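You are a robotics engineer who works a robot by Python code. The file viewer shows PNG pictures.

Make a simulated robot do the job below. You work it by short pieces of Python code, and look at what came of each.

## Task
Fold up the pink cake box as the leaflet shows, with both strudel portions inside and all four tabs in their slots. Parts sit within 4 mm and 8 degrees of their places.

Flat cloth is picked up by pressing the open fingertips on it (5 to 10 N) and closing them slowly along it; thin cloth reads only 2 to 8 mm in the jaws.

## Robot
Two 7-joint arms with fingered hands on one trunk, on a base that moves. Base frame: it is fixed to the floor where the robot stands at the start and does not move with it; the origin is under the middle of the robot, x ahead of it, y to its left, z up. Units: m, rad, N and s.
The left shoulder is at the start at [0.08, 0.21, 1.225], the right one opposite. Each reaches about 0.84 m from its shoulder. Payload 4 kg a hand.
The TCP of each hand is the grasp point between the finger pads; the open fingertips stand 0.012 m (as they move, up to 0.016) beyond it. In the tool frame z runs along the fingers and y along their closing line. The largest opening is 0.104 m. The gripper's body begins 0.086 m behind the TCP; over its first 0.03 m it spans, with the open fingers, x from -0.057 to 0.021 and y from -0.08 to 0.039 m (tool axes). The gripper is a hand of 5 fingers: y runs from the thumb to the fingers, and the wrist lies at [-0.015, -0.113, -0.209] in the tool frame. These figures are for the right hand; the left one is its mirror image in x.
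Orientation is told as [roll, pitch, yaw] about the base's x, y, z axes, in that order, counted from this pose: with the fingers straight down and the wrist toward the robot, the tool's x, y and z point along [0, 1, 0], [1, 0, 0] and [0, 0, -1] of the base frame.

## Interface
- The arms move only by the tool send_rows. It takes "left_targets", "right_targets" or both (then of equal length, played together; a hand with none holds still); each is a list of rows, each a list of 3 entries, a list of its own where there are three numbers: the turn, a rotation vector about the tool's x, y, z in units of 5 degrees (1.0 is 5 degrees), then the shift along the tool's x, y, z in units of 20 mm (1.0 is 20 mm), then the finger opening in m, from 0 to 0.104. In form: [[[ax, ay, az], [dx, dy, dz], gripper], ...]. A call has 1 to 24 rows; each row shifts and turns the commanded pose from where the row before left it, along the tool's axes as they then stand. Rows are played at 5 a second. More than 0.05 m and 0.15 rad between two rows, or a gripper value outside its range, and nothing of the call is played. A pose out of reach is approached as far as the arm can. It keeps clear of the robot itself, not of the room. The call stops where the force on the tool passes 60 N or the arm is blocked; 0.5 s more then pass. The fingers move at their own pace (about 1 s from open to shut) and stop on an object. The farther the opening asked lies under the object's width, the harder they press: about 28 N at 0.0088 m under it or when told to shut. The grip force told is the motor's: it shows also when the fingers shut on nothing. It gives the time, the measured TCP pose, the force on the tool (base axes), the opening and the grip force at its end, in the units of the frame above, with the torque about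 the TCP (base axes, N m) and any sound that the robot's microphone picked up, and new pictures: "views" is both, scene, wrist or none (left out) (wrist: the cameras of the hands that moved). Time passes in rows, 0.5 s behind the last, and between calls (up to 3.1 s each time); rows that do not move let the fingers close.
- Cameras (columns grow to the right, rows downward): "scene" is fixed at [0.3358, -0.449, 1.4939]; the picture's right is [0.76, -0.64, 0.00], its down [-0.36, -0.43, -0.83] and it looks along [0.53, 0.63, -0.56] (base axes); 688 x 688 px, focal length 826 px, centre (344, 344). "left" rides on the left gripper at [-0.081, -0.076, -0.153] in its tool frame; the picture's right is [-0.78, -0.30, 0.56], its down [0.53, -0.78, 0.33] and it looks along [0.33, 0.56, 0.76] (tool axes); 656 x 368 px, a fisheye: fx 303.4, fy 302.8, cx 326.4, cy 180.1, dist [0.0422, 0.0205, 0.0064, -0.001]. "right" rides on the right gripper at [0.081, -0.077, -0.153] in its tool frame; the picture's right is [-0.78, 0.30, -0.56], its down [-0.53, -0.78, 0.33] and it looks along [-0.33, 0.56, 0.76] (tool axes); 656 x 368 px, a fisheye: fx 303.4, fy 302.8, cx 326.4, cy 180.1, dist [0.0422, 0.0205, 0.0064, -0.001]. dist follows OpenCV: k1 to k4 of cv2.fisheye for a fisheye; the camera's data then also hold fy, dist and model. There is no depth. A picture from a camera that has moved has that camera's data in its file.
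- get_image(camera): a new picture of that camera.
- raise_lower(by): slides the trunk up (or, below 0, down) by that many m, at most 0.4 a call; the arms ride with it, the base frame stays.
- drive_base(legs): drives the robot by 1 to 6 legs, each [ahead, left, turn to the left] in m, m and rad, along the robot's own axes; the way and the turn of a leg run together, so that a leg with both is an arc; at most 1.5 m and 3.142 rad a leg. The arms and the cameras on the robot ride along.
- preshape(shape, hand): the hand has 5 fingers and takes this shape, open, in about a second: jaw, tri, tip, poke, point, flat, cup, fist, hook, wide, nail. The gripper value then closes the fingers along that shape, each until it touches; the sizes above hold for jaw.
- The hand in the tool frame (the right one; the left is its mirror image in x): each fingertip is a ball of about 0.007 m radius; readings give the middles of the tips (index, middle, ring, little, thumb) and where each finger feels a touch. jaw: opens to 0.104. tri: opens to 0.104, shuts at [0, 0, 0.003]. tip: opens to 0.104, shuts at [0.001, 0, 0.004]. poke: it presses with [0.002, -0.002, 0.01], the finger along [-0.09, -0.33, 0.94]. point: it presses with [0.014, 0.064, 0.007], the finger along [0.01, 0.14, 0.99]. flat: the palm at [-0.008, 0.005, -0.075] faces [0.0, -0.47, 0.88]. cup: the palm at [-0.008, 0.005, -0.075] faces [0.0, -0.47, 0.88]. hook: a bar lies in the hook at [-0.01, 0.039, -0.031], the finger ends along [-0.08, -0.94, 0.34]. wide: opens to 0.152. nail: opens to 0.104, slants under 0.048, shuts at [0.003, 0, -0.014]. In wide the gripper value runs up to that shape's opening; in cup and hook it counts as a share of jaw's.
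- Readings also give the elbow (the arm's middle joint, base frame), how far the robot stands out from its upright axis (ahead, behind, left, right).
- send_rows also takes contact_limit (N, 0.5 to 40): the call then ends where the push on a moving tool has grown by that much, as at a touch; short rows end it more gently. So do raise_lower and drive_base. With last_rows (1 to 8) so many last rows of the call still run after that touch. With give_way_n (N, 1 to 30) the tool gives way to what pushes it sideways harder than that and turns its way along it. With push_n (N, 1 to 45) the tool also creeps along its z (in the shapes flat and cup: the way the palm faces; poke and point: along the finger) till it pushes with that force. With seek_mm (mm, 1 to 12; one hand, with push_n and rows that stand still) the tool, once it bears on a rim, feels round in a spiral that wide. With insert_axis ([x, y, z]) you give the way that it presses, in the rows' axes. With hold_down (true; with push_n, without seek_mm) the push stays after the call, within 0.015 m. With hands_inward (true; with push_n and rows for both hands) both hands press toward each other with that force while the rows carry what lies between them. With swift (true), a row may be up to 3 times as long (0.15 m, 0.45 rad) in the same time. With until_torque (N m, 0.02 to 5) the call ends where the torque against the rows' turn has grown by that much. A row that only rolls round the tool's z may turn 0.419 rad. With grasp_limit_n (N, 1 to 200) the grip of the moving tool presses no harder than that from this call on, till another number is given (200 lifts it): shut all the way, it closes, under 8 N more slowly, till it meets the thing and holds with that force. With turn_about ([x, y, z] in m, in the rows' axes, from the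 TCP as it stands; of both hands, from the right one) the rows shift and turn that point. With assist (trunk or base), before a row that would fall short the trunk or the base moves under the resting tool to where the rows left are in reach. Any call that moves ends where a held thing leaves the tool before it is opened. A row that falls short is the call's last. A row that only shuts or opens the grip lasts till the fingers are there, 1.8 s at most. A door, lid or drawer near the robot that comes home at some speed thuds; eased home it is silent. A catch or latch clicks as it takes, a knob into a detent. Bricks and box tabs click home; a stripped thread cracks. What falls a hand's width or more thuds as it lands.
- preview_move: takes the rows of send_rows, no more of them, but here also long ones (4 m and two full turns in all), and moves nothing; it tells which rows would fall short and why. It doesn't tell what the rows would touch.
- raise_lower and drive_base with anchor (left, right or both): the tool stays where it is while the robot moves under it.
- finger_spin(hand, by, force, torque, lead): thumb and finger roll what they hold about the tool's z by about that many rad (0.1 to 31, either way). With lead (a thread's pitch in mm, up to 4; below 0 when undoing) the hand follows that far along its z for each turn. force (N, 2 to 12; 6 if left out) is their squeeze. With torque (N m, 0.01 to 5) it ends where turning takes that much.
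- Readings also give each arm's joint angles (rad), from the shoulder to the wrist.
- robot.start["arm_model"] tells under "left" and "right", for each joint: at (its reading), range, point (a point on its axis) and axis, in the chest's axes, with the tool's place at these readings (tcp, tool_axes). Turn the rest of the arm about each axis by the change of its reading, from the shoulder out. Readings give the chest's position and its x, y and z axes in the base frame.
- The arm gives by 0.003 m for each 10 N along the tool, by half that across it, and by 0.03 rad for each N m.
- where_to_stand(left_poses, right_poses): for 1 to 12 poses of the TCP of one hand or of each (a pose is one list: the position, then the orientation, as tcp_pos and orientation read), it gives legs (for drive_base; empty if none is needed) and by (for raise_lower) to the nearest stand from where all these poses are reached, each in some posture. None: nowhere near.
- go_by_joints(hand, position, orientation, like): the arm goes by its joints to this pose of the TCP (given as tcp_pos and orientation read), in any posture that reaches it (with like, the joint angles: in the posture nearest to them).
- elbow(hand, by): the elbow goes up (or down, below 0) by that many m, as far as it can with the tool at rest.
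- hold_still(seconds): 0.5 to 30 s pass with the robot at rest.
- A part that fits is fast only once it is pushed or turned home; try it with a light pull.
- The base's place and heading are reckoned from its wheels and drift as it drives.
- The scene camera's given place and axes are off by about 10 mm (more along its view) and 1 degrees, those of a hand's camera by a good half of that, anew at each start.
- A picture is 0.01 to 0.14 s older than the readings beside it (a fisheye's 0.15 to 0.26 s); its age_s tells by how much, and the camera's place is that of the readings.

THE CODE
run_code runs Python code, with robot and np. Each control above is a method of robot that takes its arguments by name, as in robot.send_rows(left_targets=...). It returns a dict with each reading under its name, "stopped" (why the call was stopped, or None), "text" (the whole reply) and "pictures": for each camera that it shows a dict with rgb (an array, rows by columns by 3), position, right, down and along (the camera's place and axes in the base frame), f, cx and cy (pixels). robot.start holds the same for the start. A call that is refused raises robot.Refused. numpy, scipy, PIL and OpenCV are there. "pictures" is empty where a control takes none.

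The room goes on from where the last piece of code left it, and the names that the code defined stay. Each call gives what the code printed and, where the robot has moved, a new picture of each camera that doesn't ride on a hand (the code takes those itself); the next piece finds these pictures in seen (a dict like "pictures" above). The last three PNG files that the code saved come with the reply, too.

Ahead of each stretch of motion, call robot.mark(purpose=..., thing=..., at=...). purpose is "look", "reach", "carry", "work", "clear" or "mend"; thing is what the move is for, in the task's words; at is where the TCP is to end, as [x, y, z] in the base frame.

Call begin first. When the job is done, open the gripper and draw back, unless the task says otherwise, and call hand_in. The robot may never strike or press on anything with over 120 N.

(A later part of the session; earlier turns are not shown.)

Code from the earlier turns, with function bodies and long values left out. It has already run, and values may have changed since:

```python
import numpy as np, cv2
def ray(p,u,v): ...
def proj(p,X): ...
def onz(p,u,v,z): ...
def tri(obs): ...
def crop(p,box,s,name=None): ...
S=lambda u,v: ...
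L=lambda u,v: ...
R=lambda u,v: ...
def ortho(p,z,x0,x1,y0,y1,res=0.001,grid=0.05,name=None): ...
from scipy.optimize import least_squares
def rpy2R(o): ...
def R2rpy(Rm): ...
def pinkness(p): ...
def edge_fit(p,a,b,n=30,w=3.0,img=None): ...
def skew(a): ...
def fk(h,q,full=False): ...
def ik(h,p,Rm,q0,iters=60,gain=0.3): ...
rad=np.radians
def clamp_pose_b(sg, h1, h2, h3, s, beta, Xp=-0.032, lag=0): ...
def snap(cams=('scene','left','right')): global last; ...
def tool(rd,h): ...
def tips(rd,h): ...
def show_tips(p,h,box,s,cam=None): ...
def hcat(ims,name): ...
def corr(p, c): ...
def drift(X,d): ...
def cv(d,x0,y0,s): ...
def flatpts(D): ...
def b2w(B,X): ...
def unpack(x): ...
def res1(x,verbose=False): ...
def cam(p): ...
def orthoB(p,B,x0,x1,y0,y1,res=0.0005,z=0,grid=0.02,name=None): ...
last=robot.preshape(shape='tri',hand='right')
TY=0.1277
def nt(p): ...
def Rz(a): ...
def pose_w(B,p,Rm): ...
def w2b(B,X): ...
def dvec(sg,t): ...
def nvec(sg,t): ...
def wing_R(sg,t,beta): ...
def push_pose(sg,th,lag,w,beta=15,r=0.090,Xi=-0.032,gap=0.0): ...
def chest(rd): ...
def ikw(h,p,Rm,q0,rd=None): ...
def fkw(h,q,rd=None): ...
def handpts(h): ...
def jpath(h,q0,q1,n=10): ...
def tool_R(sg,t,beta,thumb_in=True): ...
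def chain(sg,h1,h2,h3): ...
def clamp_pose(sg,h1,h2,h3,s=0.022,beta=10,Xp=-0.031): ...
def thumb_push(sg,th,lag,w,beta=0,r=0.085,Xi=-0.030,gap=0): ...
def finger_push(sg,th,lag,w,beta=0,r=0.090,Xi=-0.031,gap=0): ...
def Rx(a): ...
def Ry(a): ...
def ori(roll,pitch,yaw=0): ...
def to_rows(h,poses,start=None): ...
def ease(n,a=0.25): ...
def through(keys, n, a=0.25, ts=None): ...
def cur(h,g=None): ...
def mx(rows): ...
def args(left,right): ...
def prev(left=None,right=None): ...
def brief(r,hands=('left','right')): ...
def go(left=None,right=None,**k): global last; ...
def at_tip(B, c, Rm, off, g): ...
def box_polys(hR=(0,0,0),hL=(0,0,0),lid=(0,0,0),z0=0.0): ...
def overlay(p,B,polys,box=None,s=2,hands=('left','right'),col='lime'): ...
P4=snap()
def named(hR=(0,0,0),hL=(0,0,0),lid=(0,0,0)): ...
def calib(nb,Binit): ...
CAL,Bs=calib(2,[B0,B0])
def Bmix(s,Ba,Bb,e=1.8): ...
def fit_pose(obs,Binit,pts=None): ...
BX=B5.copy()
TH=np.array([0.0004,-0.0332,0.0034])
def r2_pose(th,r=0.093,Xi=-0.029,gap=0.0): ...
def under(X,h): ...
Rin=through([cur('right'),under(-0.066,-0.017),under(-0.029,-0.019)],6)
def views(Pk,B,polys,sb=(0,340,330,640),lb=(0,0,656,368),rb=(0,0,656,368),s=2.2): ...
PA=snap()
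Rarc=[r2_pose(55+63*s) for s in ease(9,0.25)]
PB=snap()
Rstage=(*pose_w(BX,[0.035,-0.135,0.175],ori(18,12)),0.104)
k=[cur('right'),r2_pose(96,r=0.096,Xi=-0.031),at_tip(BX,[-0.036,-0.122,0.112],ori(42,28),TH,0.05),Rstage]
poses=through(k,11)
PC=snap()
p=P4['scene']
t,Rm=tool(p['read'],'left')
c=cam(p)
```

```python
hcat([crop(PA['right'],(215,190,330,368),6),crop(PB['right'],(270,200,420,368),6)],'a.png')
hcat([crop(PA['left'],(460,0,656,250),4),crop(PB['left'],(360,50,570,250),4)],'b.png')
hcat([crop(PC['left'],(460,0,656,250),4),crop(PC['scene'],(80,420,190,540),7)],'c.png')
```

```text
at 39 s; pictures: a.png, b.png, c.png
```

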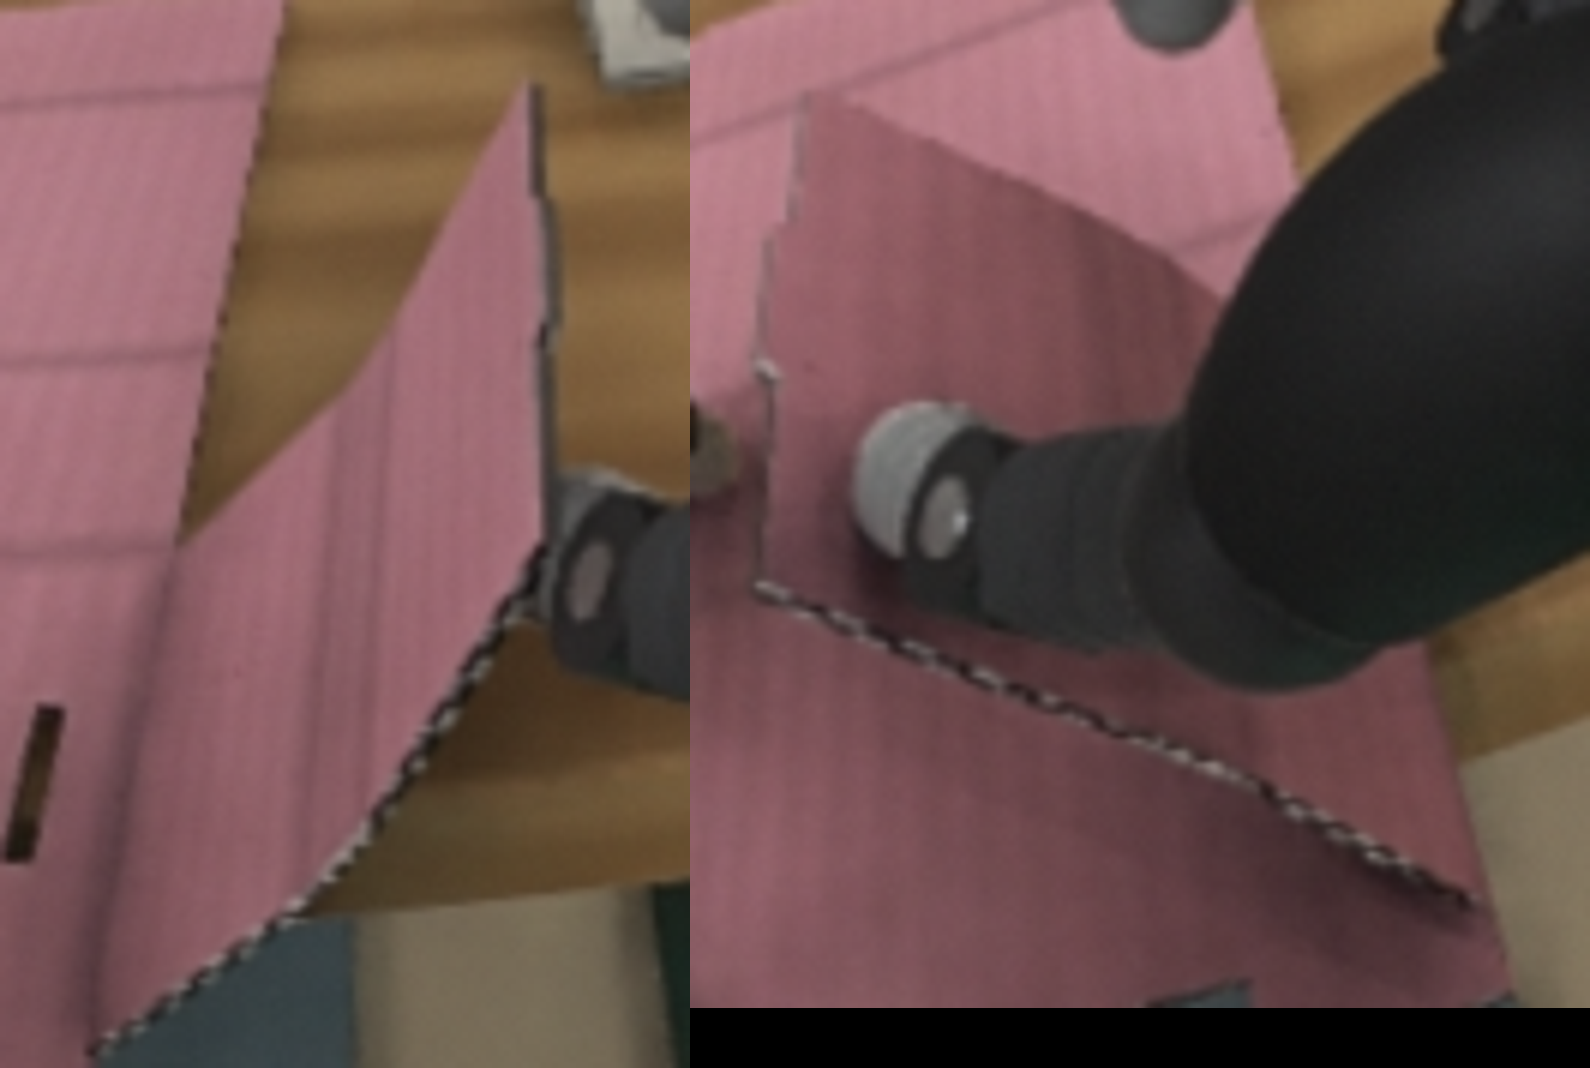

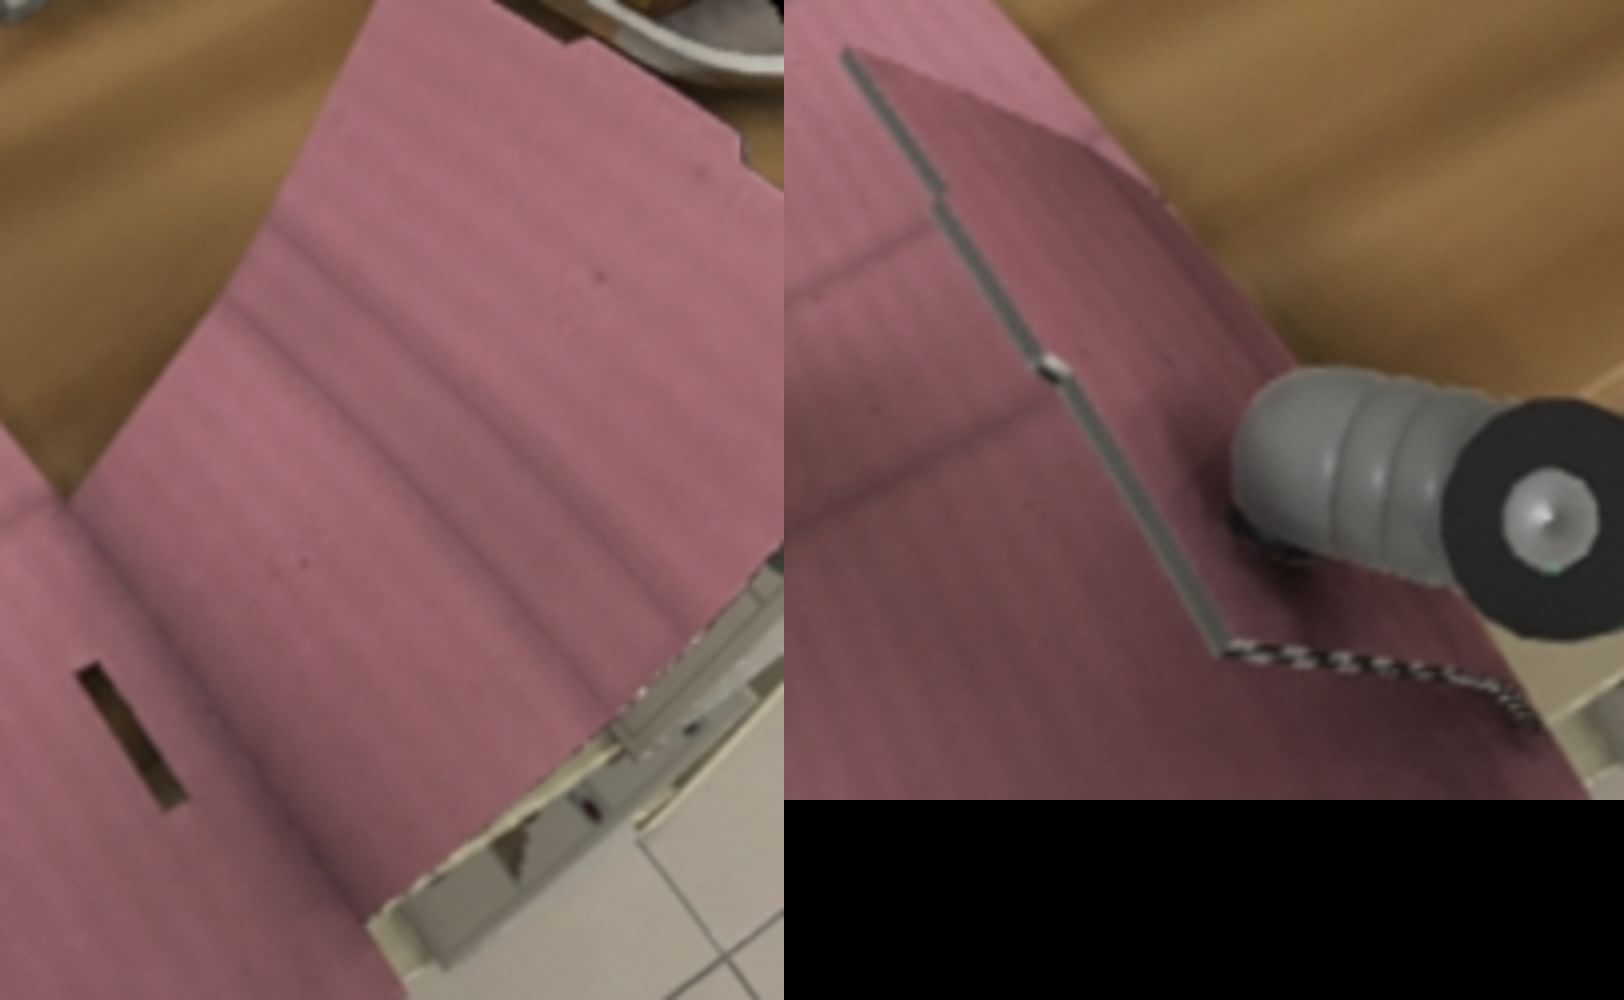

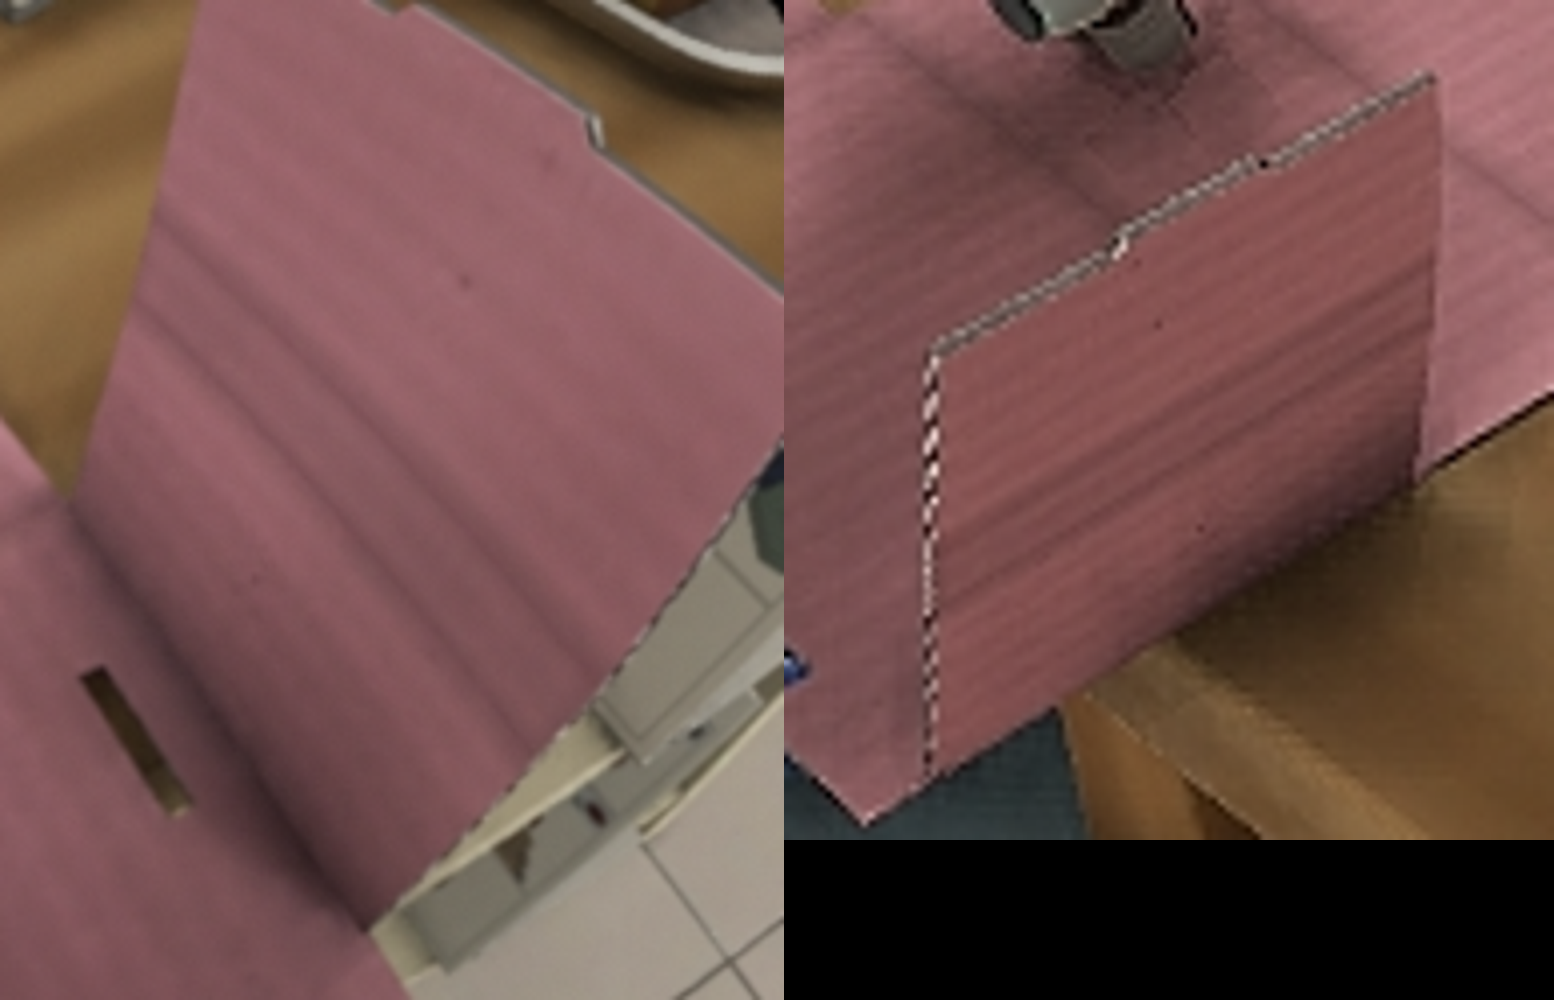

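```python
def fit_state(obs,B,init,free,freeB=False,verbose=True):
    # init: dict hR,hL,lid ; free: list of keys to fit
    n=3*len(free)
    def un(x):
        st={k:tuple(v) for k,v in init.items()}
        for i,k in enumerate(free): st[k]=tuple(x[3*i:3*i+3])
        Bx=B.copy()
        if freeB: Bx[[0,1,3]]+=x[n:n+3]/1000
        return st,Bx,x[n+3:].reshape(-1,6)/1000
    def res(x):
        st,Bx,dc=un(x); pts=named(**st); r=[]
        for j,(p,o) in enumerate(obs):
            c=corr(p,CAL[p['cam']]+dc[j]); r.append((proj(c,b2w(Bx,[pts[k] for k in o]))-np.array(list(o.values()))).ravel()/0.7)
            r.append(dc[j]/(np.array([.0007]*3+[.003]*3) if p['cam']!='scene' else 1e-4))
        r.append(x[n:n+3]/300); r.append((x[:n]-x0[:n])/200)
        return np.concatenate(r)
    x0=np.r_[np.concatenate([np.array(init[k],float)+1e-3 for k in free]) if free else [],np.zeros(3+6*len(obs))]
    s=least_squares(res,x0); st,Bx,dc=un(s.x); sd=np.sqrt(np.diag(np.linalg.inv(s.jac.T@s.jac)))
    if verbose: print({k:np.round(st[k],1).tolist() for k in free},'sd',sd[:n].round(1),'rms',s.fun.std().round(2),'B',nt(Bx[:3]).round(4),np.degrees(Bx[3]-TY).round(2))
    return st,Bx
fit_state([(PA['right'],cv(dict(w3bR=(532,84),w3fR=(547,540),w2bR=(390,330),w1bR=(338,402),w0bR=(178,550),w0fR=(92,1052),w2fR=(362,845),w1fR=(297,912),sR=(35,783)),215,190,6)),
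 (PA['left'],cv(dict(w2bR=(274,215),w1bR=(224,294),w0bR=(70,497),w0fR=(366,922),w1fR=(622,714),w2fR=(697,638),sR=(132,736),tabR=(668,84)),460,0,4))],BX,dict(hR=(50,10,5)),['hR'])
fit_state([(PB['right'],cv(dict(w3bR=(808-690,92),w3fR=(762-690,588),w1fR=(1255-690,785),w2fR=(1135-690,738),w0fR=(1484-690,912),w1bR=(1170-690,258)),270,200,6)),
 (PB['left'],cv(dict(w3bR=(846-784,52),w3fR=(1222-784,650),w2fR=(1462-784,678),w1fR=(1506-784,688),w0fR=(1542-784,728),w2bR=(1090-784,148)),360,50,4))],BX,dict(hR=(110,10,5)),['hR'])
stC,_=fit_state([(PC['scene'],cv(dict(w3bR=(1434-784,76),w3fR=(932-784,352),w0fR=(930-784,778),w0bR=(1416-784,484),w2bR=(1436-784,260),w1bR=(1432-784,320),w2fR=(928-784,555),w1fR=(928-784,620),lipR=(866-784,822)),80,420,7)),
 (PC['left'],cv(dict(w2bR=(156,212),w1bR=(134,298),w0bR=(72,502),w0fR=(368,930),w1fR=(535,762),w2fR=(603,684),sR=(136,740),tabR=(503,56)),460,0,4))],BX,dict(hR=(70,0,0)),['hR'])
```

```text
{'hR': [44.7, 8.3, 7.1]} sd [0.5 2.1 2.1] rms 1.23 B [0.0086 0.2101 0.8614] -2.02
{'hR': [109.5, 11.9, 3.1]} sd [0.5 1.6 1.6] rms 1.49 B [0.0086 0.2101 0.8614] -2.02
{'hR': [72.5, 0.2, 2.9]} sd [0.4 1.9 1.9] rms 1.26 B [0.0086 0.2101 0.8614] -2.02
at 39 s; pictures: none, as the robot has not moved
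```

```python
BETA=12
def fpush(sg,th,lag,w,r=0.091,Xi=-0.0325,gap=0):
    p,Rm=finger_push(sg,th,lag,w,beta=BETA,r=r,Xi=Xi,gap=gap); return (*pose_w(BX,p,Rm),w)
def clampw(sg,h1,h2,h3,s=0.022,Xp=-0.0305,w=0.0):
    p,Rm=clamp_pose(sg,h1,h2,h3,s=s,beta=BETA,Xp=Xp); return (*pose_w(BX,p,Rm),w)
Lready=fpush(1,0,45,0.048,Xi=-0.060,gap=0.010)
print('ready',w2b(BX,Lready[0]).round(3))
def bp(pos,Rm,g): return (*pose_w(BX,pos,Rm),g)
def supR(sg,sup,pitch):  # hand pitched forward, then turned palm-inward by sup about the ahead axis
    return Rx(-sg*rad(-sup)*-1)@ori(0,pitch) if False else Rx(sg*rad(sup))@ori(0,pitch)
print(supR(1,135,90).round(2),(Rz(-BX[3])@Lready[1]).round(2))
Lk=[cur('left'),bp([-0.02,0.085,0.075],ori(-5,20),0.08),bp([-0.07,0.16,0.085],supR(1,5,65),0.05),bp([-0.08,0.17,0.05],supR(1,55,92),0.048),Lready]
Lp=through(Lk,24,a=0.12)
Rhold=bp([0.081,-0.014,0.014],ori(0,2.5),0.104)
Rk=[cur('right'),bp([0.075,-0.045,0.15],ori(6,5),0.104),bp([0.081,-0.018,0.07],ori(1,3),0.104),Rhold]
Rp=[cur('right')]*8+through(Rk,13)+[Rhold]*3
prev(Lp,Rp)
rest=[fpush(1,0,45,0.048,gap=0.01),fpush(1,45,25,0.044),fpush(1,90,10,0.036),fpush(1,128,8,0.02),clampw(1,105,50,0),clampw(1,86,108,-3),clampw(1,90,85,35),clampw(1,92,75,68)]
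prev(Lp[1::2]+rest,Rp[1::2]+[Rhold]*8)
```

```text
ready [-0.061  0.147 -0.003]
[[ 0.    0.    1.  ]
 [-0.71 -0.71  0.  ]
 [ 0.71 -0.71  0.  ]] [[ 0.21 -0.    0.98]
 [-0.69  0.71  0.15]
 [-0.69 -0.71  0.15]]
{'left_targets': (np.float64(0.0443), np.float64(0.231)), 'right_targets': (np.float64(0.0256), np.float64(0.053))}
left hand would fall short: row 16, 17, 18, 19, 20, 21, 22, 23, 24 (row 16: joint 1, 5 at its end (1 is at the shoulder); short by 0.003 m and 0.122 rad; another posture of the arm reaches the last pose; with assist the robot looks for a place from which the rows are in reach)
left fingertips at the last pose, as now bent (base frame): [[0.496, 0.474, 0.819], [0.501, 0.463, 0.806], [0.454, 0.391, 0.834], [0.451, 0.382, 0.826], [0.506, 0.385, 0.896]]
right fingertips at the last pose, as now bent (base frame): [[0.716, 0.294, 0.874], [0.718, 0.277, 0.874], [0.652, 0.255, 0.93], [0.652, 0.244, 0.936], [0.601, 0.275, 0.87]]
{'left_targets': (np.float64(0.0692), np.float64(0.628)), 'right_targets': (np.float64(0.0482), np.float64(0.101))}
left hand would fall short: row 8, 9, 10, 11, 12, 13, 14, 15, 16, 17 (row 8: joint 1, 5 at its end (1 is at the shoulder); short by 0.003 m and 0.122 rad; another posture of the arm reaches the last pose; with assist the robot looks for a place from which the rows are in reach)
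left fingertips at the last pose, as now bent (base frame): [[0.543, 0.288, 0.912], [0.547, 0.297, 0.926], [0.486, 0.362, 0.912], [0.481, 0.369, 0.922], [0.532, 0.389, 0.851]]
right fingertips at the last pose, as now bent (base frame): [[0.716, 0.294, 0.874], [0.718, 0.277, 0.874], [0.653, 0.255, 0.93], [0.652, 0.244, 0.936], [0.601, 0.275, 0.87]]
at 39 s; pictures: scene
```

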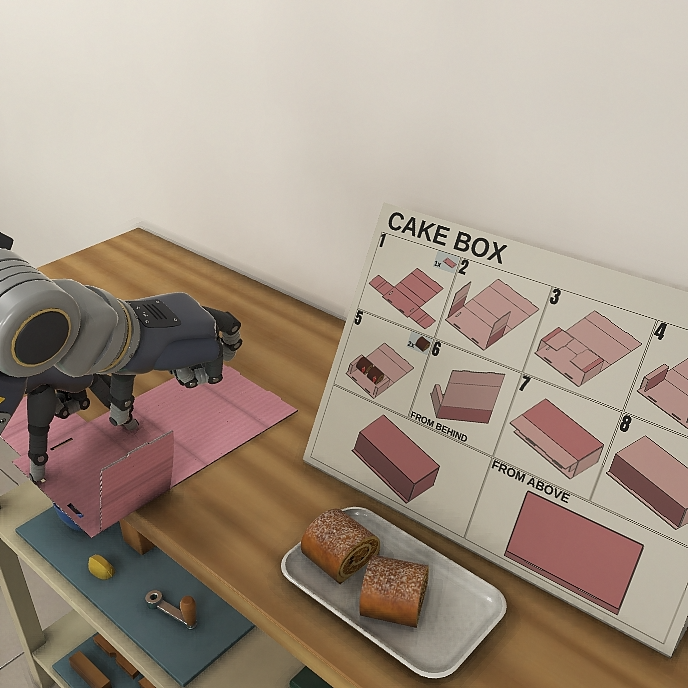

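```python
def supR(sg,sup,pitch): return Rx(-sg*rad(sup))@ori(0,pitch)
def short(left=None,right=None):
    kw=args(left,right); t=robot.preview_move(**kw)['text']; return [l for l in t.split('\n') if 'fingertips' not in l],{k:mx(v) for k,v in kw.items()}
for nm,mid in [('A',[bp([-0.02,0.085,0.075],ori(-5,20),0.08),bp([-0.07,0.16,0.085],supR(1,5,65),0.05),bp([-0.08,0.17,0.05],supR(1,55,92),0.048)]),
               ('B',[bp([-0.02,0.085,0.075],ori(-5,20),0.08),bp([-0.07,0.15,0.085],supR(1,25,55),0.05),bp([-0.08,0.16,0.05],supR(1,75,80),0.048)]),
               ('C',[bp([-0.02,0.085,0.075],ori(-5,20),0.08),bp([-0.07,0.16,0.07],supR(1,-10,70),0.05),bp([-0.08,0.17,0.05],supR(1,30,100),0.048)])]:
    Lk=[cur('left')]+mid+[Lready]; Lp=through(Lk,16,a=0.12)
    print(nm,short(Lp+rest))
```

```text
A (['left hand would fall short: row 10, 11, 12, 13, 14, 15, 16, 17, 18, 19, 20 (row 10: joint 7 at its end (1 is at the shoulder); short by 0.009 m and 0.227 rad; another posture of the arm reaches the last pose; with assist the robot looks for a place from which the rows are in reach)'], {'left_targets': (np.float64(0.0665), np.float64(0.628))})
B (['left hand would fall short: row 9, 10, 11, 12, 13, 14, 15, 16, 17, 18, 19, 20, 21 (row 9: joint 3, 7 at its end (1 is at the shoulder); short by 0.003 m and 0.052 rad; another posture of the arm reaches the last pose; with assist the robot looks for a place from which the rows are in reach)'], {'left_targets': (np.float64(0.0665), np.float64(0.628))})
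C (['left hand would fall short: row 10, 11, 12, 13, 14, 15, 16, 17, 18, 19, 20 (row 10: joint 7 at its end (1 is at the shoulder); short by 0.009 m and 0.279 rad; another posture of the arm reaches the last pose; with assist the robot looks for a place from which the rows are in reach)'], {'left_targets': (np.float64(0.0665), np.float64(0.628))})
at 39 s; pictures: scene
```

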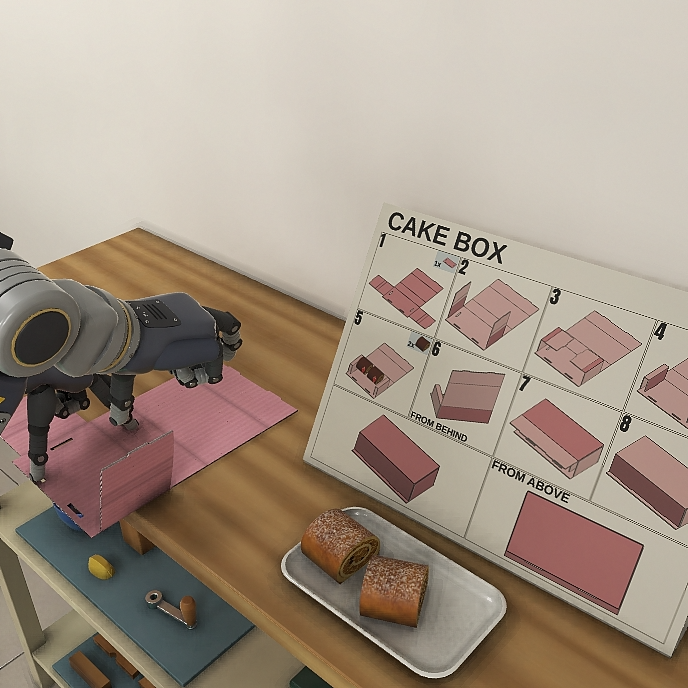

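```python
Lret=bp([-0.115,0.17,0.06],supR(1,12,48),0.048)
Lk=[cur('left'),bp([-0.005,0.065,0.06],ori(-7,12),0.09),bp([-0.07,0.135,0.085],supR(1,2,35),0.06),Lret]
Lp=through(Lk,13,a=0.2)+[Lret]*5
Rk=[cur('right'),bp([0.075,-0.045,0.15],ori(6,5),0.104),bp([0.081,-0.018,0.07],ori(1,3),0.104),bp([0.081,-0.014,0.018],ori(0,2.5),0.104)]
Rp=[cur('right')]*5+through(Rk,13)
print(short(Lp,Rp))
robot.mark(purpose='reach',thing='left side wall of the cake box (the right hand holds the floor)',at=list(Lready[0]))
r=go(Lp,Rp)
print(w2b(BX,tips(last,'right')).round(4))
p,Rm,g=cur('right'); r=go(right=[(p,Rm,g)]*4,push_n=9,hold_down=True)
print(w2b(BX,tips(last,'right')).round(4))
for seed in [[-0.62,-0.09,-0.18,1.56,1.92,1.36,0.96],[-0.6,0.2,0.3,1.5,1.8,1.2,0.9]]:
    q,e,pts=ikw('left',Lready[0],Lready[1],seed); print(q.round(2),e); jpath('left',last['left_joint angles'],q)
PD=snap(); views(PD,BX,box_polys(hR=(72.5,0,2)))
```

```text
(['left hand would fall short: row 12, 13 (row 12: joint 3 at its end (1 is at the shoulder); short by 0.004 m and 0.017 rad; another posture of the arm reaches the last pose; with assist the robot looks for a place from which the rows are in reach)'], {'left_targets': (np.float64(0.0234), np.float64(0.079)), 'right_targets': (np.float64(0.0254), np.float64(0.052))})
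  left miss mm [ 6.2 -4.2  1.6] deg [ 0.8  3.5 -0. ]
  right miss mm [ -2.3 -17.1 111. ] deg [ 4.5 -1.7  0.2]
t 42.8 stopped: None
  left nt [-0.0947  0.3791  0.923 ] F [-0.2, 0.4, -0.4] T [-0.02, 0.0, -0.03] w 0.048 grip 0.0 q [1.648, 0.918, -2.564, 2.082, -1.145, -0.913, 2.018]
  right nt [0.0847 0.1766 0.9904] F [-0.1, -0.2, 0.3] T [0.0, 0.01, -0.02] w 0.1032 grip 0.0 q [-0.489, 0.799, 0.182, 1.389, -0.302, -1.456, 0.291]
  > left hand out of reach, approached as far as the arm can: row 12 (row 12: joint 3 at its end (1 is at the shoulder); short by 0.005 m and 0.017 rad)
  > left joints allow a turn about the tool's z of: [1.571, -2.618]
  > right joints allow a turn about the tool's z of: [1.745, -2.094]
[[ 0.1347 -0.0224  0.13  ]
 [ 0.1346 -0.0398  0.1291]
 [ 0.0661 -0.0599  0.1817]
 [ 0.0649 -0.0704  0.1864]
 [ 0.0189 -0.0306  0.1221]]
  right miss mm [  1.7   1.2 -15.1] deg [-0.   0.1  0. ]
t 44.1 stopped: None
  left nt [-0.0946  0.3792  0.923 ] F [0.0, -0.7, 0.3] T [-0.03, -0.02, -0.02] w 0.048 grip 0.1 q [1.648, 0.918, -2.564, 2.082, -1.145, -0.913, 2.018]
  right nt [0.0865 0.1776 0.9753] F [0.8, -1.1, -0.2] T [0.03, -0.06, 0.01] w 0.1032 grip 0.1 q [-0.49, 0.771, 0.182, 1.375, -0.298, -1.417, 0.304]
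  > left_mean force: [0.24, -0.04, -0.07]
  > right_mean force: [0.25, 0.16, 0.06]
  > right_still pressing with: 9
  > right joints allow a turn about the tool's z of: [1.745, -2.094]
[[ 0.1365 -0.0214  0.1148]
 [ 0.1364 -0.0387  0.1139]
 [ 0.068  -0.0588  0.1667]
 [ 0.0668 -0.0693  0.1713]
 [ 0.0207 -0.0295  0.1071]]
[-0.46 -0.06 -0.22  1.46  1.83  1.23  0.83] 2.596146158342471e-16
0.0 tcp [-0.098  0.379  0.925] max n -0.047 min z 0.876 t 0.29 0.45 wrist [-0.32  0.41  0.99] elbow [-0.48  0.66  1.06]
0.1 tcp [-0.071  0.301  0.922] max n -0.016 min z 0.878 t 0.26 0.39 wrist [-0.28  0.39  1.  ] elbow [-0.43  0.64  1.03]
0.2 tcp [-0.065  0.213  0.947] max n -0.009 min z 0.908 t 0.21 0.33 wrist [-0.24  0.36  1.02] elbow [-0.4   0.61  1.01]
0.3 tcp [-0.076  0.134  1.001] max n -0.021 min z 0.966 t 0.12 0.26 wrist [-0.22  0.32  1.03] elbow [-0.37  0.58  0.99]
0.4 tcp [-0.091  0.084  1.074] max n -0.035 min z 1.005 t 0.07 0.22 wrist [-0.2   0.29  1.04] elbow [-0.36  0.54  0.97]
0.5 tcp [-0.093  0.075  1.145] max n -0.033 min z 1.04 t 0.06 0.23 wrist [-0.19  0.27  1.05] elbow [-0.36  0.5   0.95]
0.6 tcp [-0.073  0.104  1.187] max n -0.016 min z 1.062 t 0.08 0.26 wrist [-0.19  0.25  1.04] elbow [-0.38  0.46  0.94]
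0.7 tcp [-0.036  0.158  1.175] max n 0.021 min z 1.056 t 0.13 0.28 wrist [-0.2   0.23  1.01] elbow [-0.4   0.44  0.93]
0.8 tcp [-0.004  0.222  1.104] max n 0.048 min z 0.993 t 0.17 0.31 wrist [-0.21  0.22  0.98] elbow [-0.43  0.43  0.93]
0.9 tcp [-0.003  0.288  0.987] max n 0.034 min z 0.884 t 0.21 0.34 wrist [-0.23  0.23  0.94] elbow [-0.46  0.42  0.93]
1.0 tcp [-0.047  0.359  0.858] max n -0.035 min z 0.777 t 0.25 0.4 wrist [-0.25  0.24  0.9 ] elbow [-0.48  0.43  0.93]
[-0.65 -0.06 -0.05  1.46  1.84  1.24  0.83] 1.948883000399909e-16
0.0 tcp [-0.098  0.379  0.925] max n -0.047 min z 0.876 t 0.29 0.45 wrist [-0.32  0.41  0.99] elbow [-0.48  0.66  1.06]
0.1 tcp [-0.068  0.298  0.927] max n -0.014 min z 0.883 t 0.26 0.39 wrist [-0.28  0.39  1.  ] elbow [-0.43  0.64  1.03]
0.2 tcp [-0.061  0.206  0.957] max n -0.007 min z 0.917 t 0.2 0.32 wrist [-0.24  0.35  1.02] elbow [-0.39  0.61  1.01]
0.3 tcp [-0.075  0.125  1.016] max n -0.021 min z 0.98 t 0.11 0.25 wrist [-0.21  0.32  1.04] elbow [-0.36  0.57  0.99]
0.4 tcp [-0.093  0.075  1.092] max n -0.035 min z 1.019 t 0.06 0.21 wrist [-0.2   0.29  1.05] elbow [-0.35  0.53  0.97]
0.5 tcp [-0.097  0.068  1.164] max n -0.035 min z 1.054 t 0.05 0.23 wrist [-0.19  0.26  1.06] elbow [-0.36  0.49  0.95]
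0.6 tcp [-0.077  0.1    1.202] max n -0.02 min z 1.075 t 0.08 0.26 wrist [-0.19  0.24  1.04] elbow [-0.37  0.45  0.94]
0.7 tcp [-0.039  0.154  1.184] max n 0.019 min z 1.065 t 0.12 0.28 wrist [-0.2   0.22  1.02] elbow [-0.4   0.43  0.93]
0.8 tcp [-0.006  0.217  1.106] max n 0.046 min z 0.995 t 0.17 0.3 wrist [-0.21  0.22  0.99] elbow [-0.43  0.42  0.93]
0.9 tcp [-0.005  0.284  0.986] max n 0.031 min z 0.883 t 0.2 0.34 wrist [-0.23  0.22  0.94] elbow [-0.46  0.42  0.93]
1.0 tcp [-0.047  0.359  0.858] max n -0.035 min z 0.777 t 0.25 0.4 wrist [-0.25  0.24  0.9 ] elbow [-0.48  0.44  0.93]
at 44 s; pictures: scene, a.png, b.png, c.png
```

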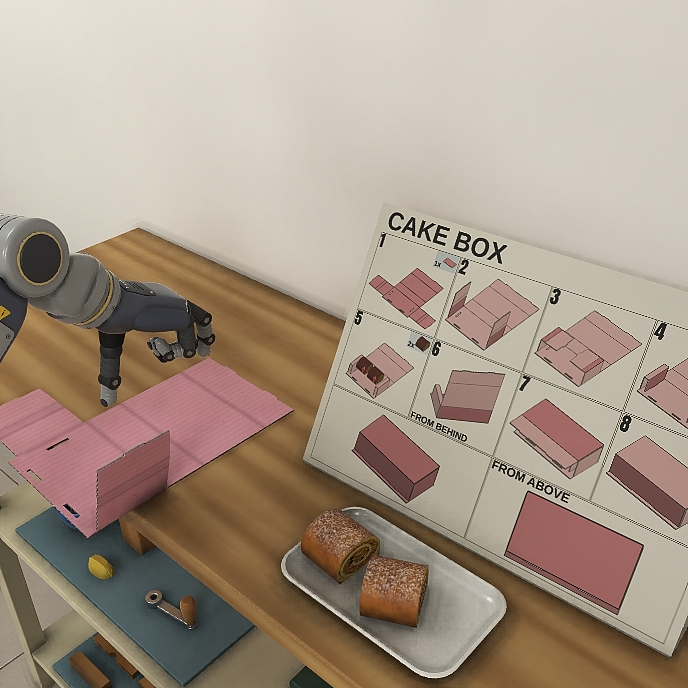

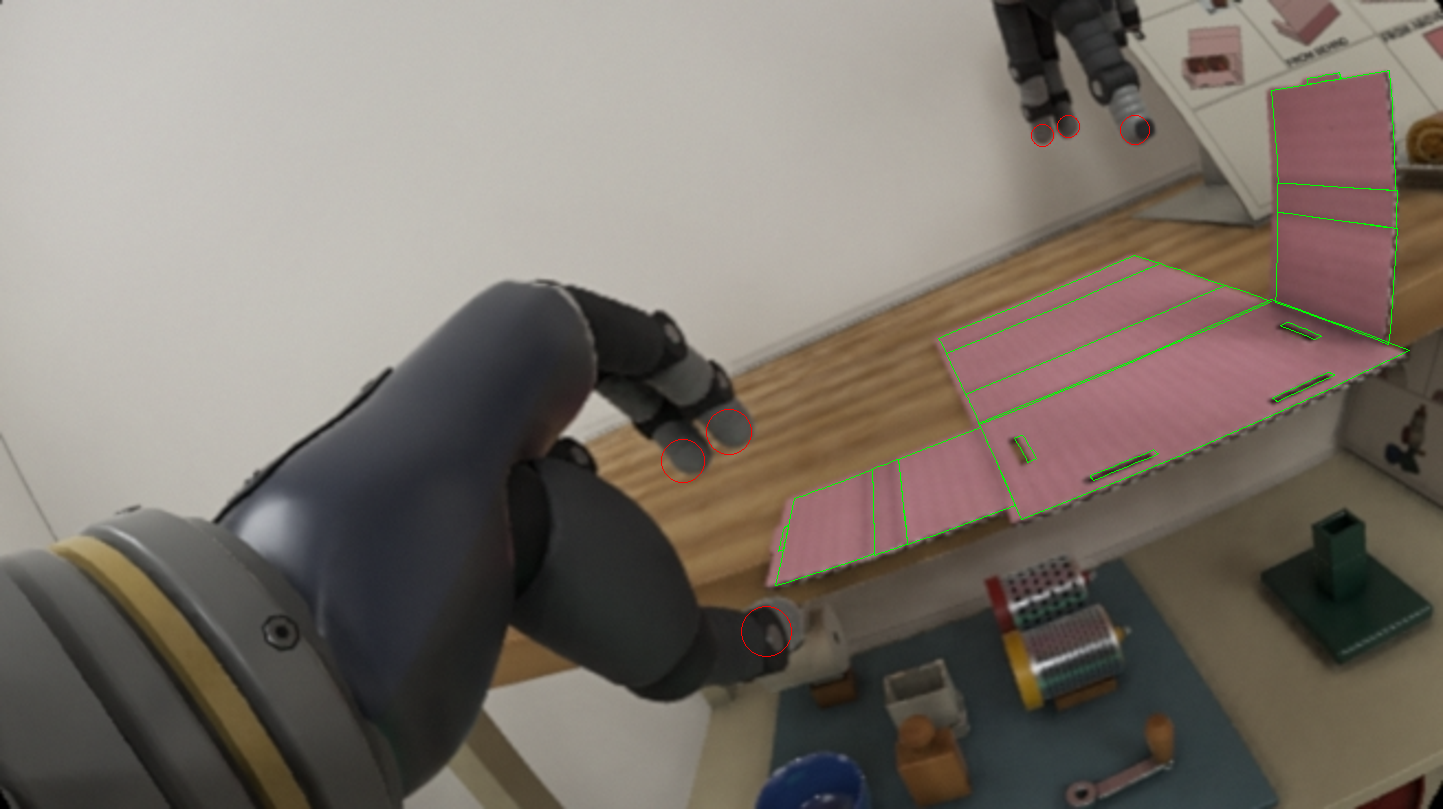

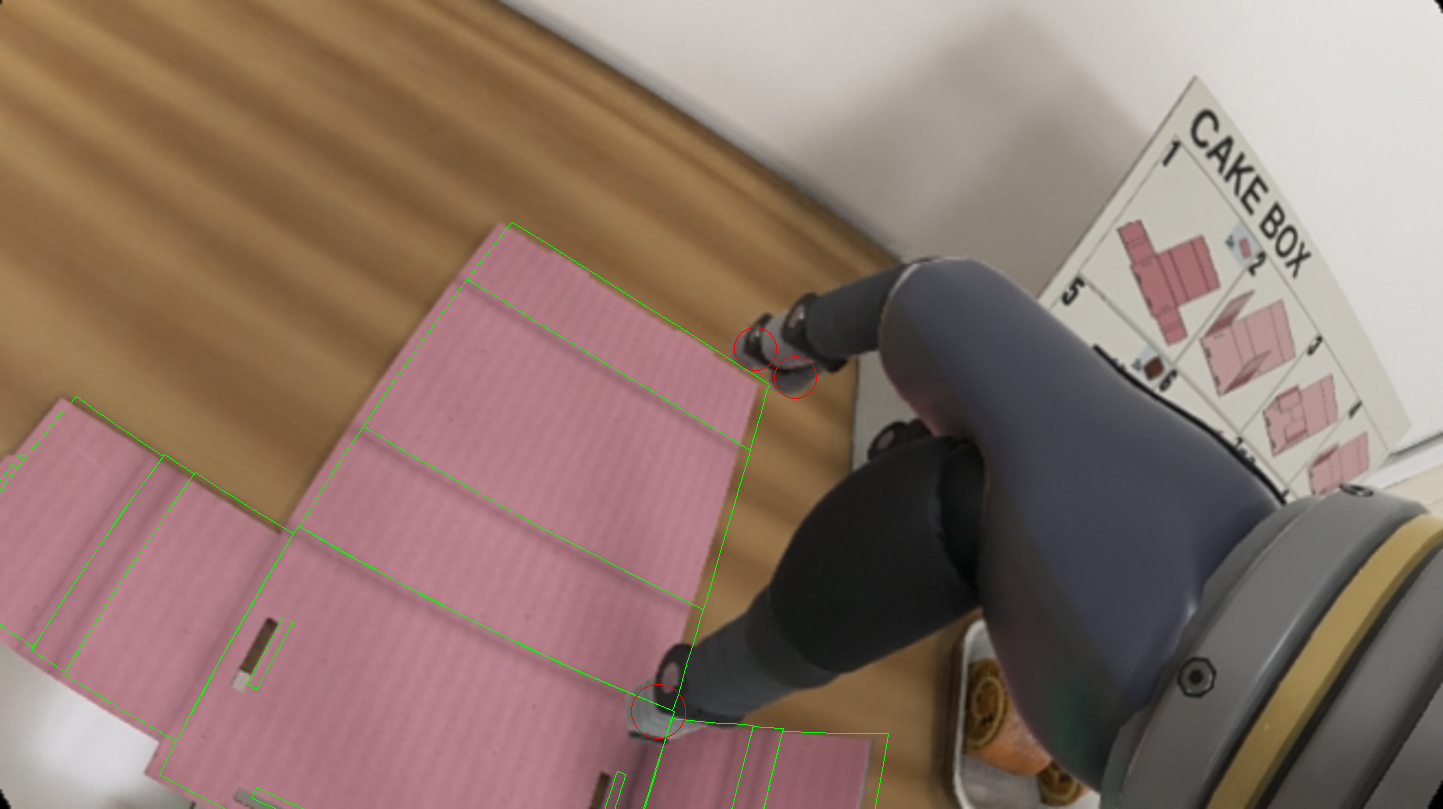

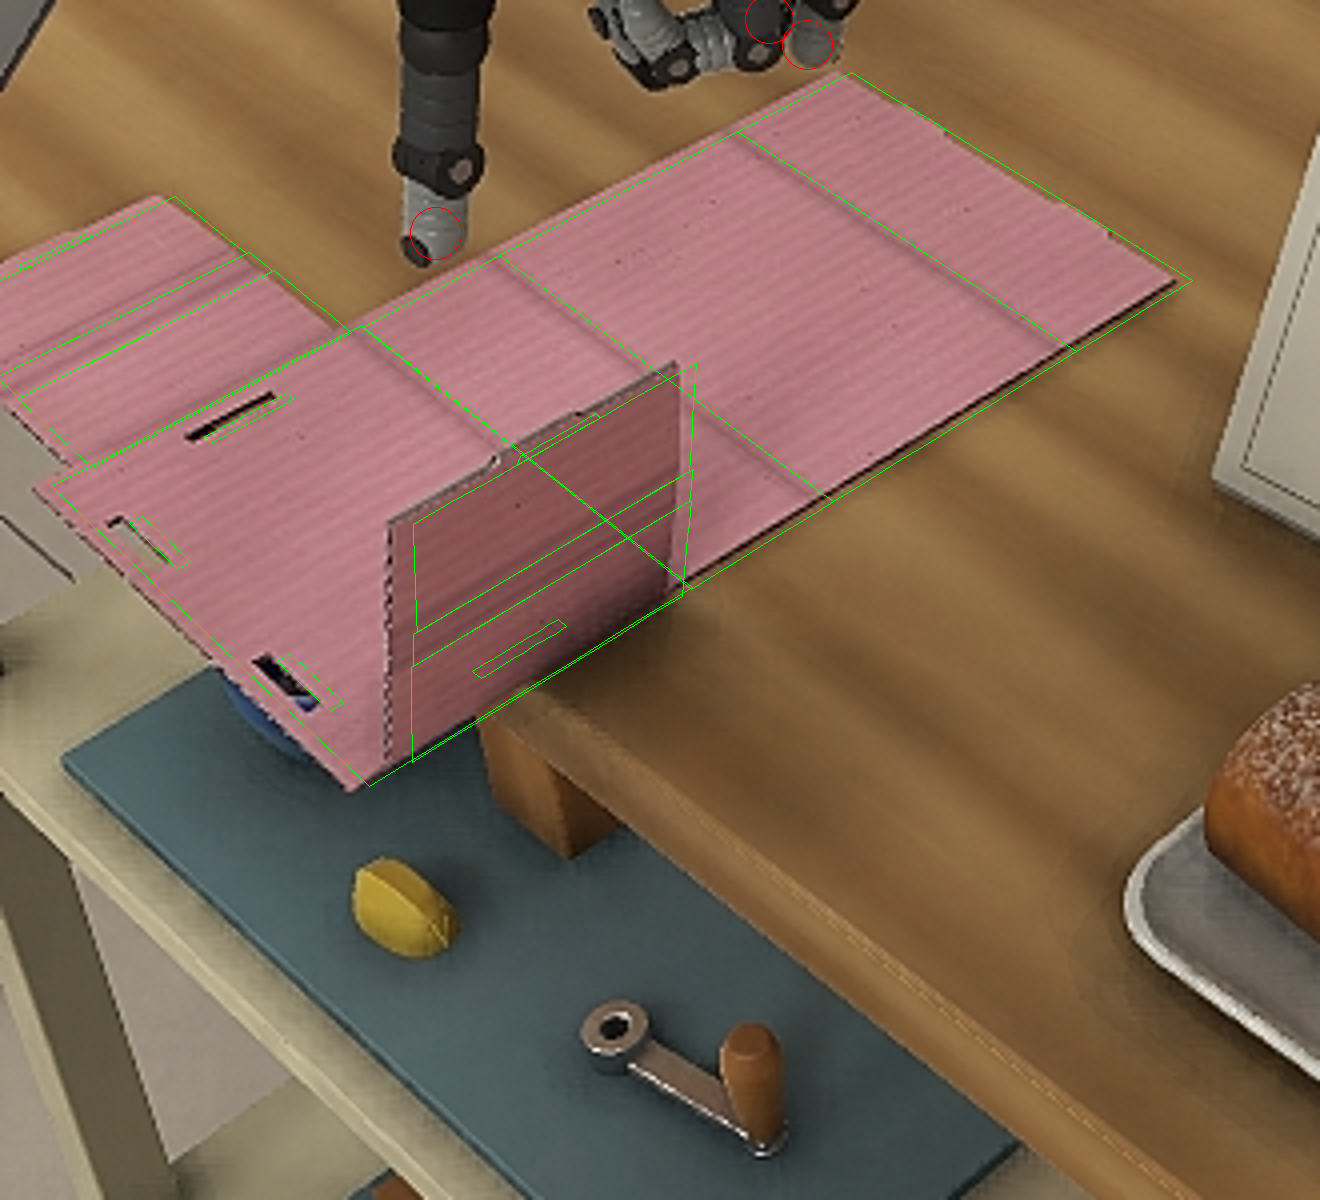

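```python
oD=[(PD['scene'],cv(dict(lipR=(351,791),lipL=(33,488),l3L=(838,71),l3R=(1178,280),sL=(230,417),fR=(286,683),fL=(140,540),w3bL=(159,195),w3bR=(676,364),w3fR=(389,523)),0,340,4)),
 (PD['right'],cv(dict(lipL=(146,772),l3L=(502,223),w3bL=(64,398),w0bL=(282,532),sL=(255,654),l3R=(760,385),w3bR=(872,737)),0,0,2.2)),
 (PD['left'],cv(dict(lipL=(1012,519),lipR=(1405,351),w3fL=(768,585),w3bL=(790,497),fL=(1121,467),fR=(1300,387),sL=(1019,449),l3L=(935,339),w3bR=(1269,91),w3fR=(1390,71)),0,0,2.2))]
stD,BX=fit_state(oD,BX,dict(hR=(72.5,0,2)),['hR'],freeB=True)
q0=np.array(last['left_joint angles'])
def path_cost(h,q0,q1,n=10):
    T0=fkw(h,q0)[0];T1=fkw(h,q1)[0]; dev=0;L=0;Tp=T0;nmax=-9
    for s in np.linspace(0,1,n+1):
        T,Rt,pts=fkw(h,q0*(1-s)+q1*s); dev=max(dev,np.linalg.norm(T-(T0*(1-s)+T1*s))); L+=np.linalg.norm(T-Tp);Tp=T
        N=np.array([nt(x) for x in handpts(h)@Rt.T+T]); nmax=max(nmax,N[:,0].max())
    return dev,L,nmax
def ik0(h,p,Rm,q0):
    c,C=chest(last); return ik(h,C.T@(p-c),C.T@Rm,q0,iters=25,gain=0)
out=[]
for sup,pitch,pos in [(0,85,[-0.11,0.17,0.03]),(30,85,[-0.11,0.17,0.03]),(60,90,[-0.11,0.17,0.02]),(90,90,[-0.10,0.16,0.01]),(135,90,[-0.09,0.15,0.0]),(30,70,[-0.11,0.17,0.03])]:
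    pw,Rw,_=bp(pos,supR(1,sup,pitch),0)
    for seed in [[-0.3,-0.1,0.0,1.4,0.5,0.8,0.3],[0.8,0.1,-1.2,1.4,0.3,0.8,0.6],[1.3,0.2,-1.8,1.5,0.6,0.8,0.8],[1.5,0.6,-2.2,1.7,1.2,1.0,0],[0.3,0.1,-0.8,1.4,1.2,1.0,0.6]]:
        q,e,_=ik0('left',pw,Rw,seed)
        if e<1e-3: print(sup,pitch,q.round(2),np.round(path_cost('left',q0,q),3))
```

```text
{'hR': [65.7, 6.3, 9.9]} sd [ 23.6 144.5 136.2] rms 0.86 B [0.0055 0.2141 0.8614] -2.13
0 85 [-0.23 -0.36  0.11  1.31  0.11  1.17 -0.07] [0.292 0.597 0.039]
0 85 [ 0.98 -0.44 -0.43  1.31 -0.65  1.29  0.4 ] [0.192 0.403 0.079]
0 85 [ 0.44 -0.37 -0.22  1.31 -0.29  1.19  0.19] [0.23  0.47  0.067]
30 85 [-0.27 -0.34 -0.05  1.33  0.55  1.2   0.07] [0.322 0.673 0.02 ]
30 85 [ 0.98 -0.52 -0.53  1.33 -0.36  1.15  0.62] [0.197 0.417 0.078]
30 85 [ 0.4  -0.39 -0.37  1.33  0.13  1.12  0.32] [0.25  0.52  0.052]
60 90 [-0.29 -0.26 -0.23  1.31  0.99  1.33  0.22] [0.355 0.776 0.001]
60 90 [ 1.01 -0.57 -0.7   1.31  0.04  1.05  0.74] [0.212 0.456 0.074]
60 90 [ 1.39  0.37 -2.53  1.31  1.56  1.74  0.1 ] [ 0.264  0.683 -0.047]
60 90 [ 1.49  0.35 -2.57  1.31  1.51  1.7   0.1 ] [ 0.26   0.671 -0.047]
60 90 [ 0.42 -0.36 -0.6   1.31  0.63  1.16  0.39] [0.279 0.611 0.029]
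90 90 [-0.3  -0.23 -0.33  1.45  1.38  1.28  0.36] [0.38  0.862 0.004]
90 90 [ 1.   -0.65 -0.81  1.45  0.39  0.78  0.82] [0.229 0.504 0.072]
90 90 [ 1.34  0.33 -2.45  1.45  1.83  1.66  0.37] [ 0.269  0.728 -0.038]
90 90 [ 1.54  0.28 -2.56  1.45  1.74  1.59  0.36] [ 0.261  0.706 -0.04 ]
90 90 [ 0.39 -0.35 -0.73  1.45  1.1   1.06  0.44] [0.31  0.709 0.023]
135 90 [-0.26 -0.27 -0.31  1.73  1.94  1.03  0.52] [0.4   0.942 0.022]
135 90 [ 1.17 -0.86 -0.81  1.72  1.03  0.18  0.65] [0.228 0.515 0.075]
135 90 [ 1.36  0.41 -2.4   1.73  2.27  1.44  0.78] [ 0.27   0.766 -0.016]
135 90 [ 1.56  0.35 -2.5   1.73  2.2   1.37  0.72] [ 0.261  0.745 -0.018]
135 90 [ 0.33 -0.38 -0.69  1.72  1.81  0.83  0.45] [0.347 0.827 0.033]
30 70 [-0.25 -0.48  0.03  1.59  0.48  0.79  0.12] [0.311 0.638 0.024]
30 70 [ 0.83 -0.59 -0.37  1.59 -0.61  0.83  0.87] [0.223 0.47  0.074]
30 70 [ 0.28 -0.5  -0.19  1.59 -0.03  0.73  0.47] [0.257 0.525 0.056]
at 44 s; pictures: none, as the robot has not moved
```

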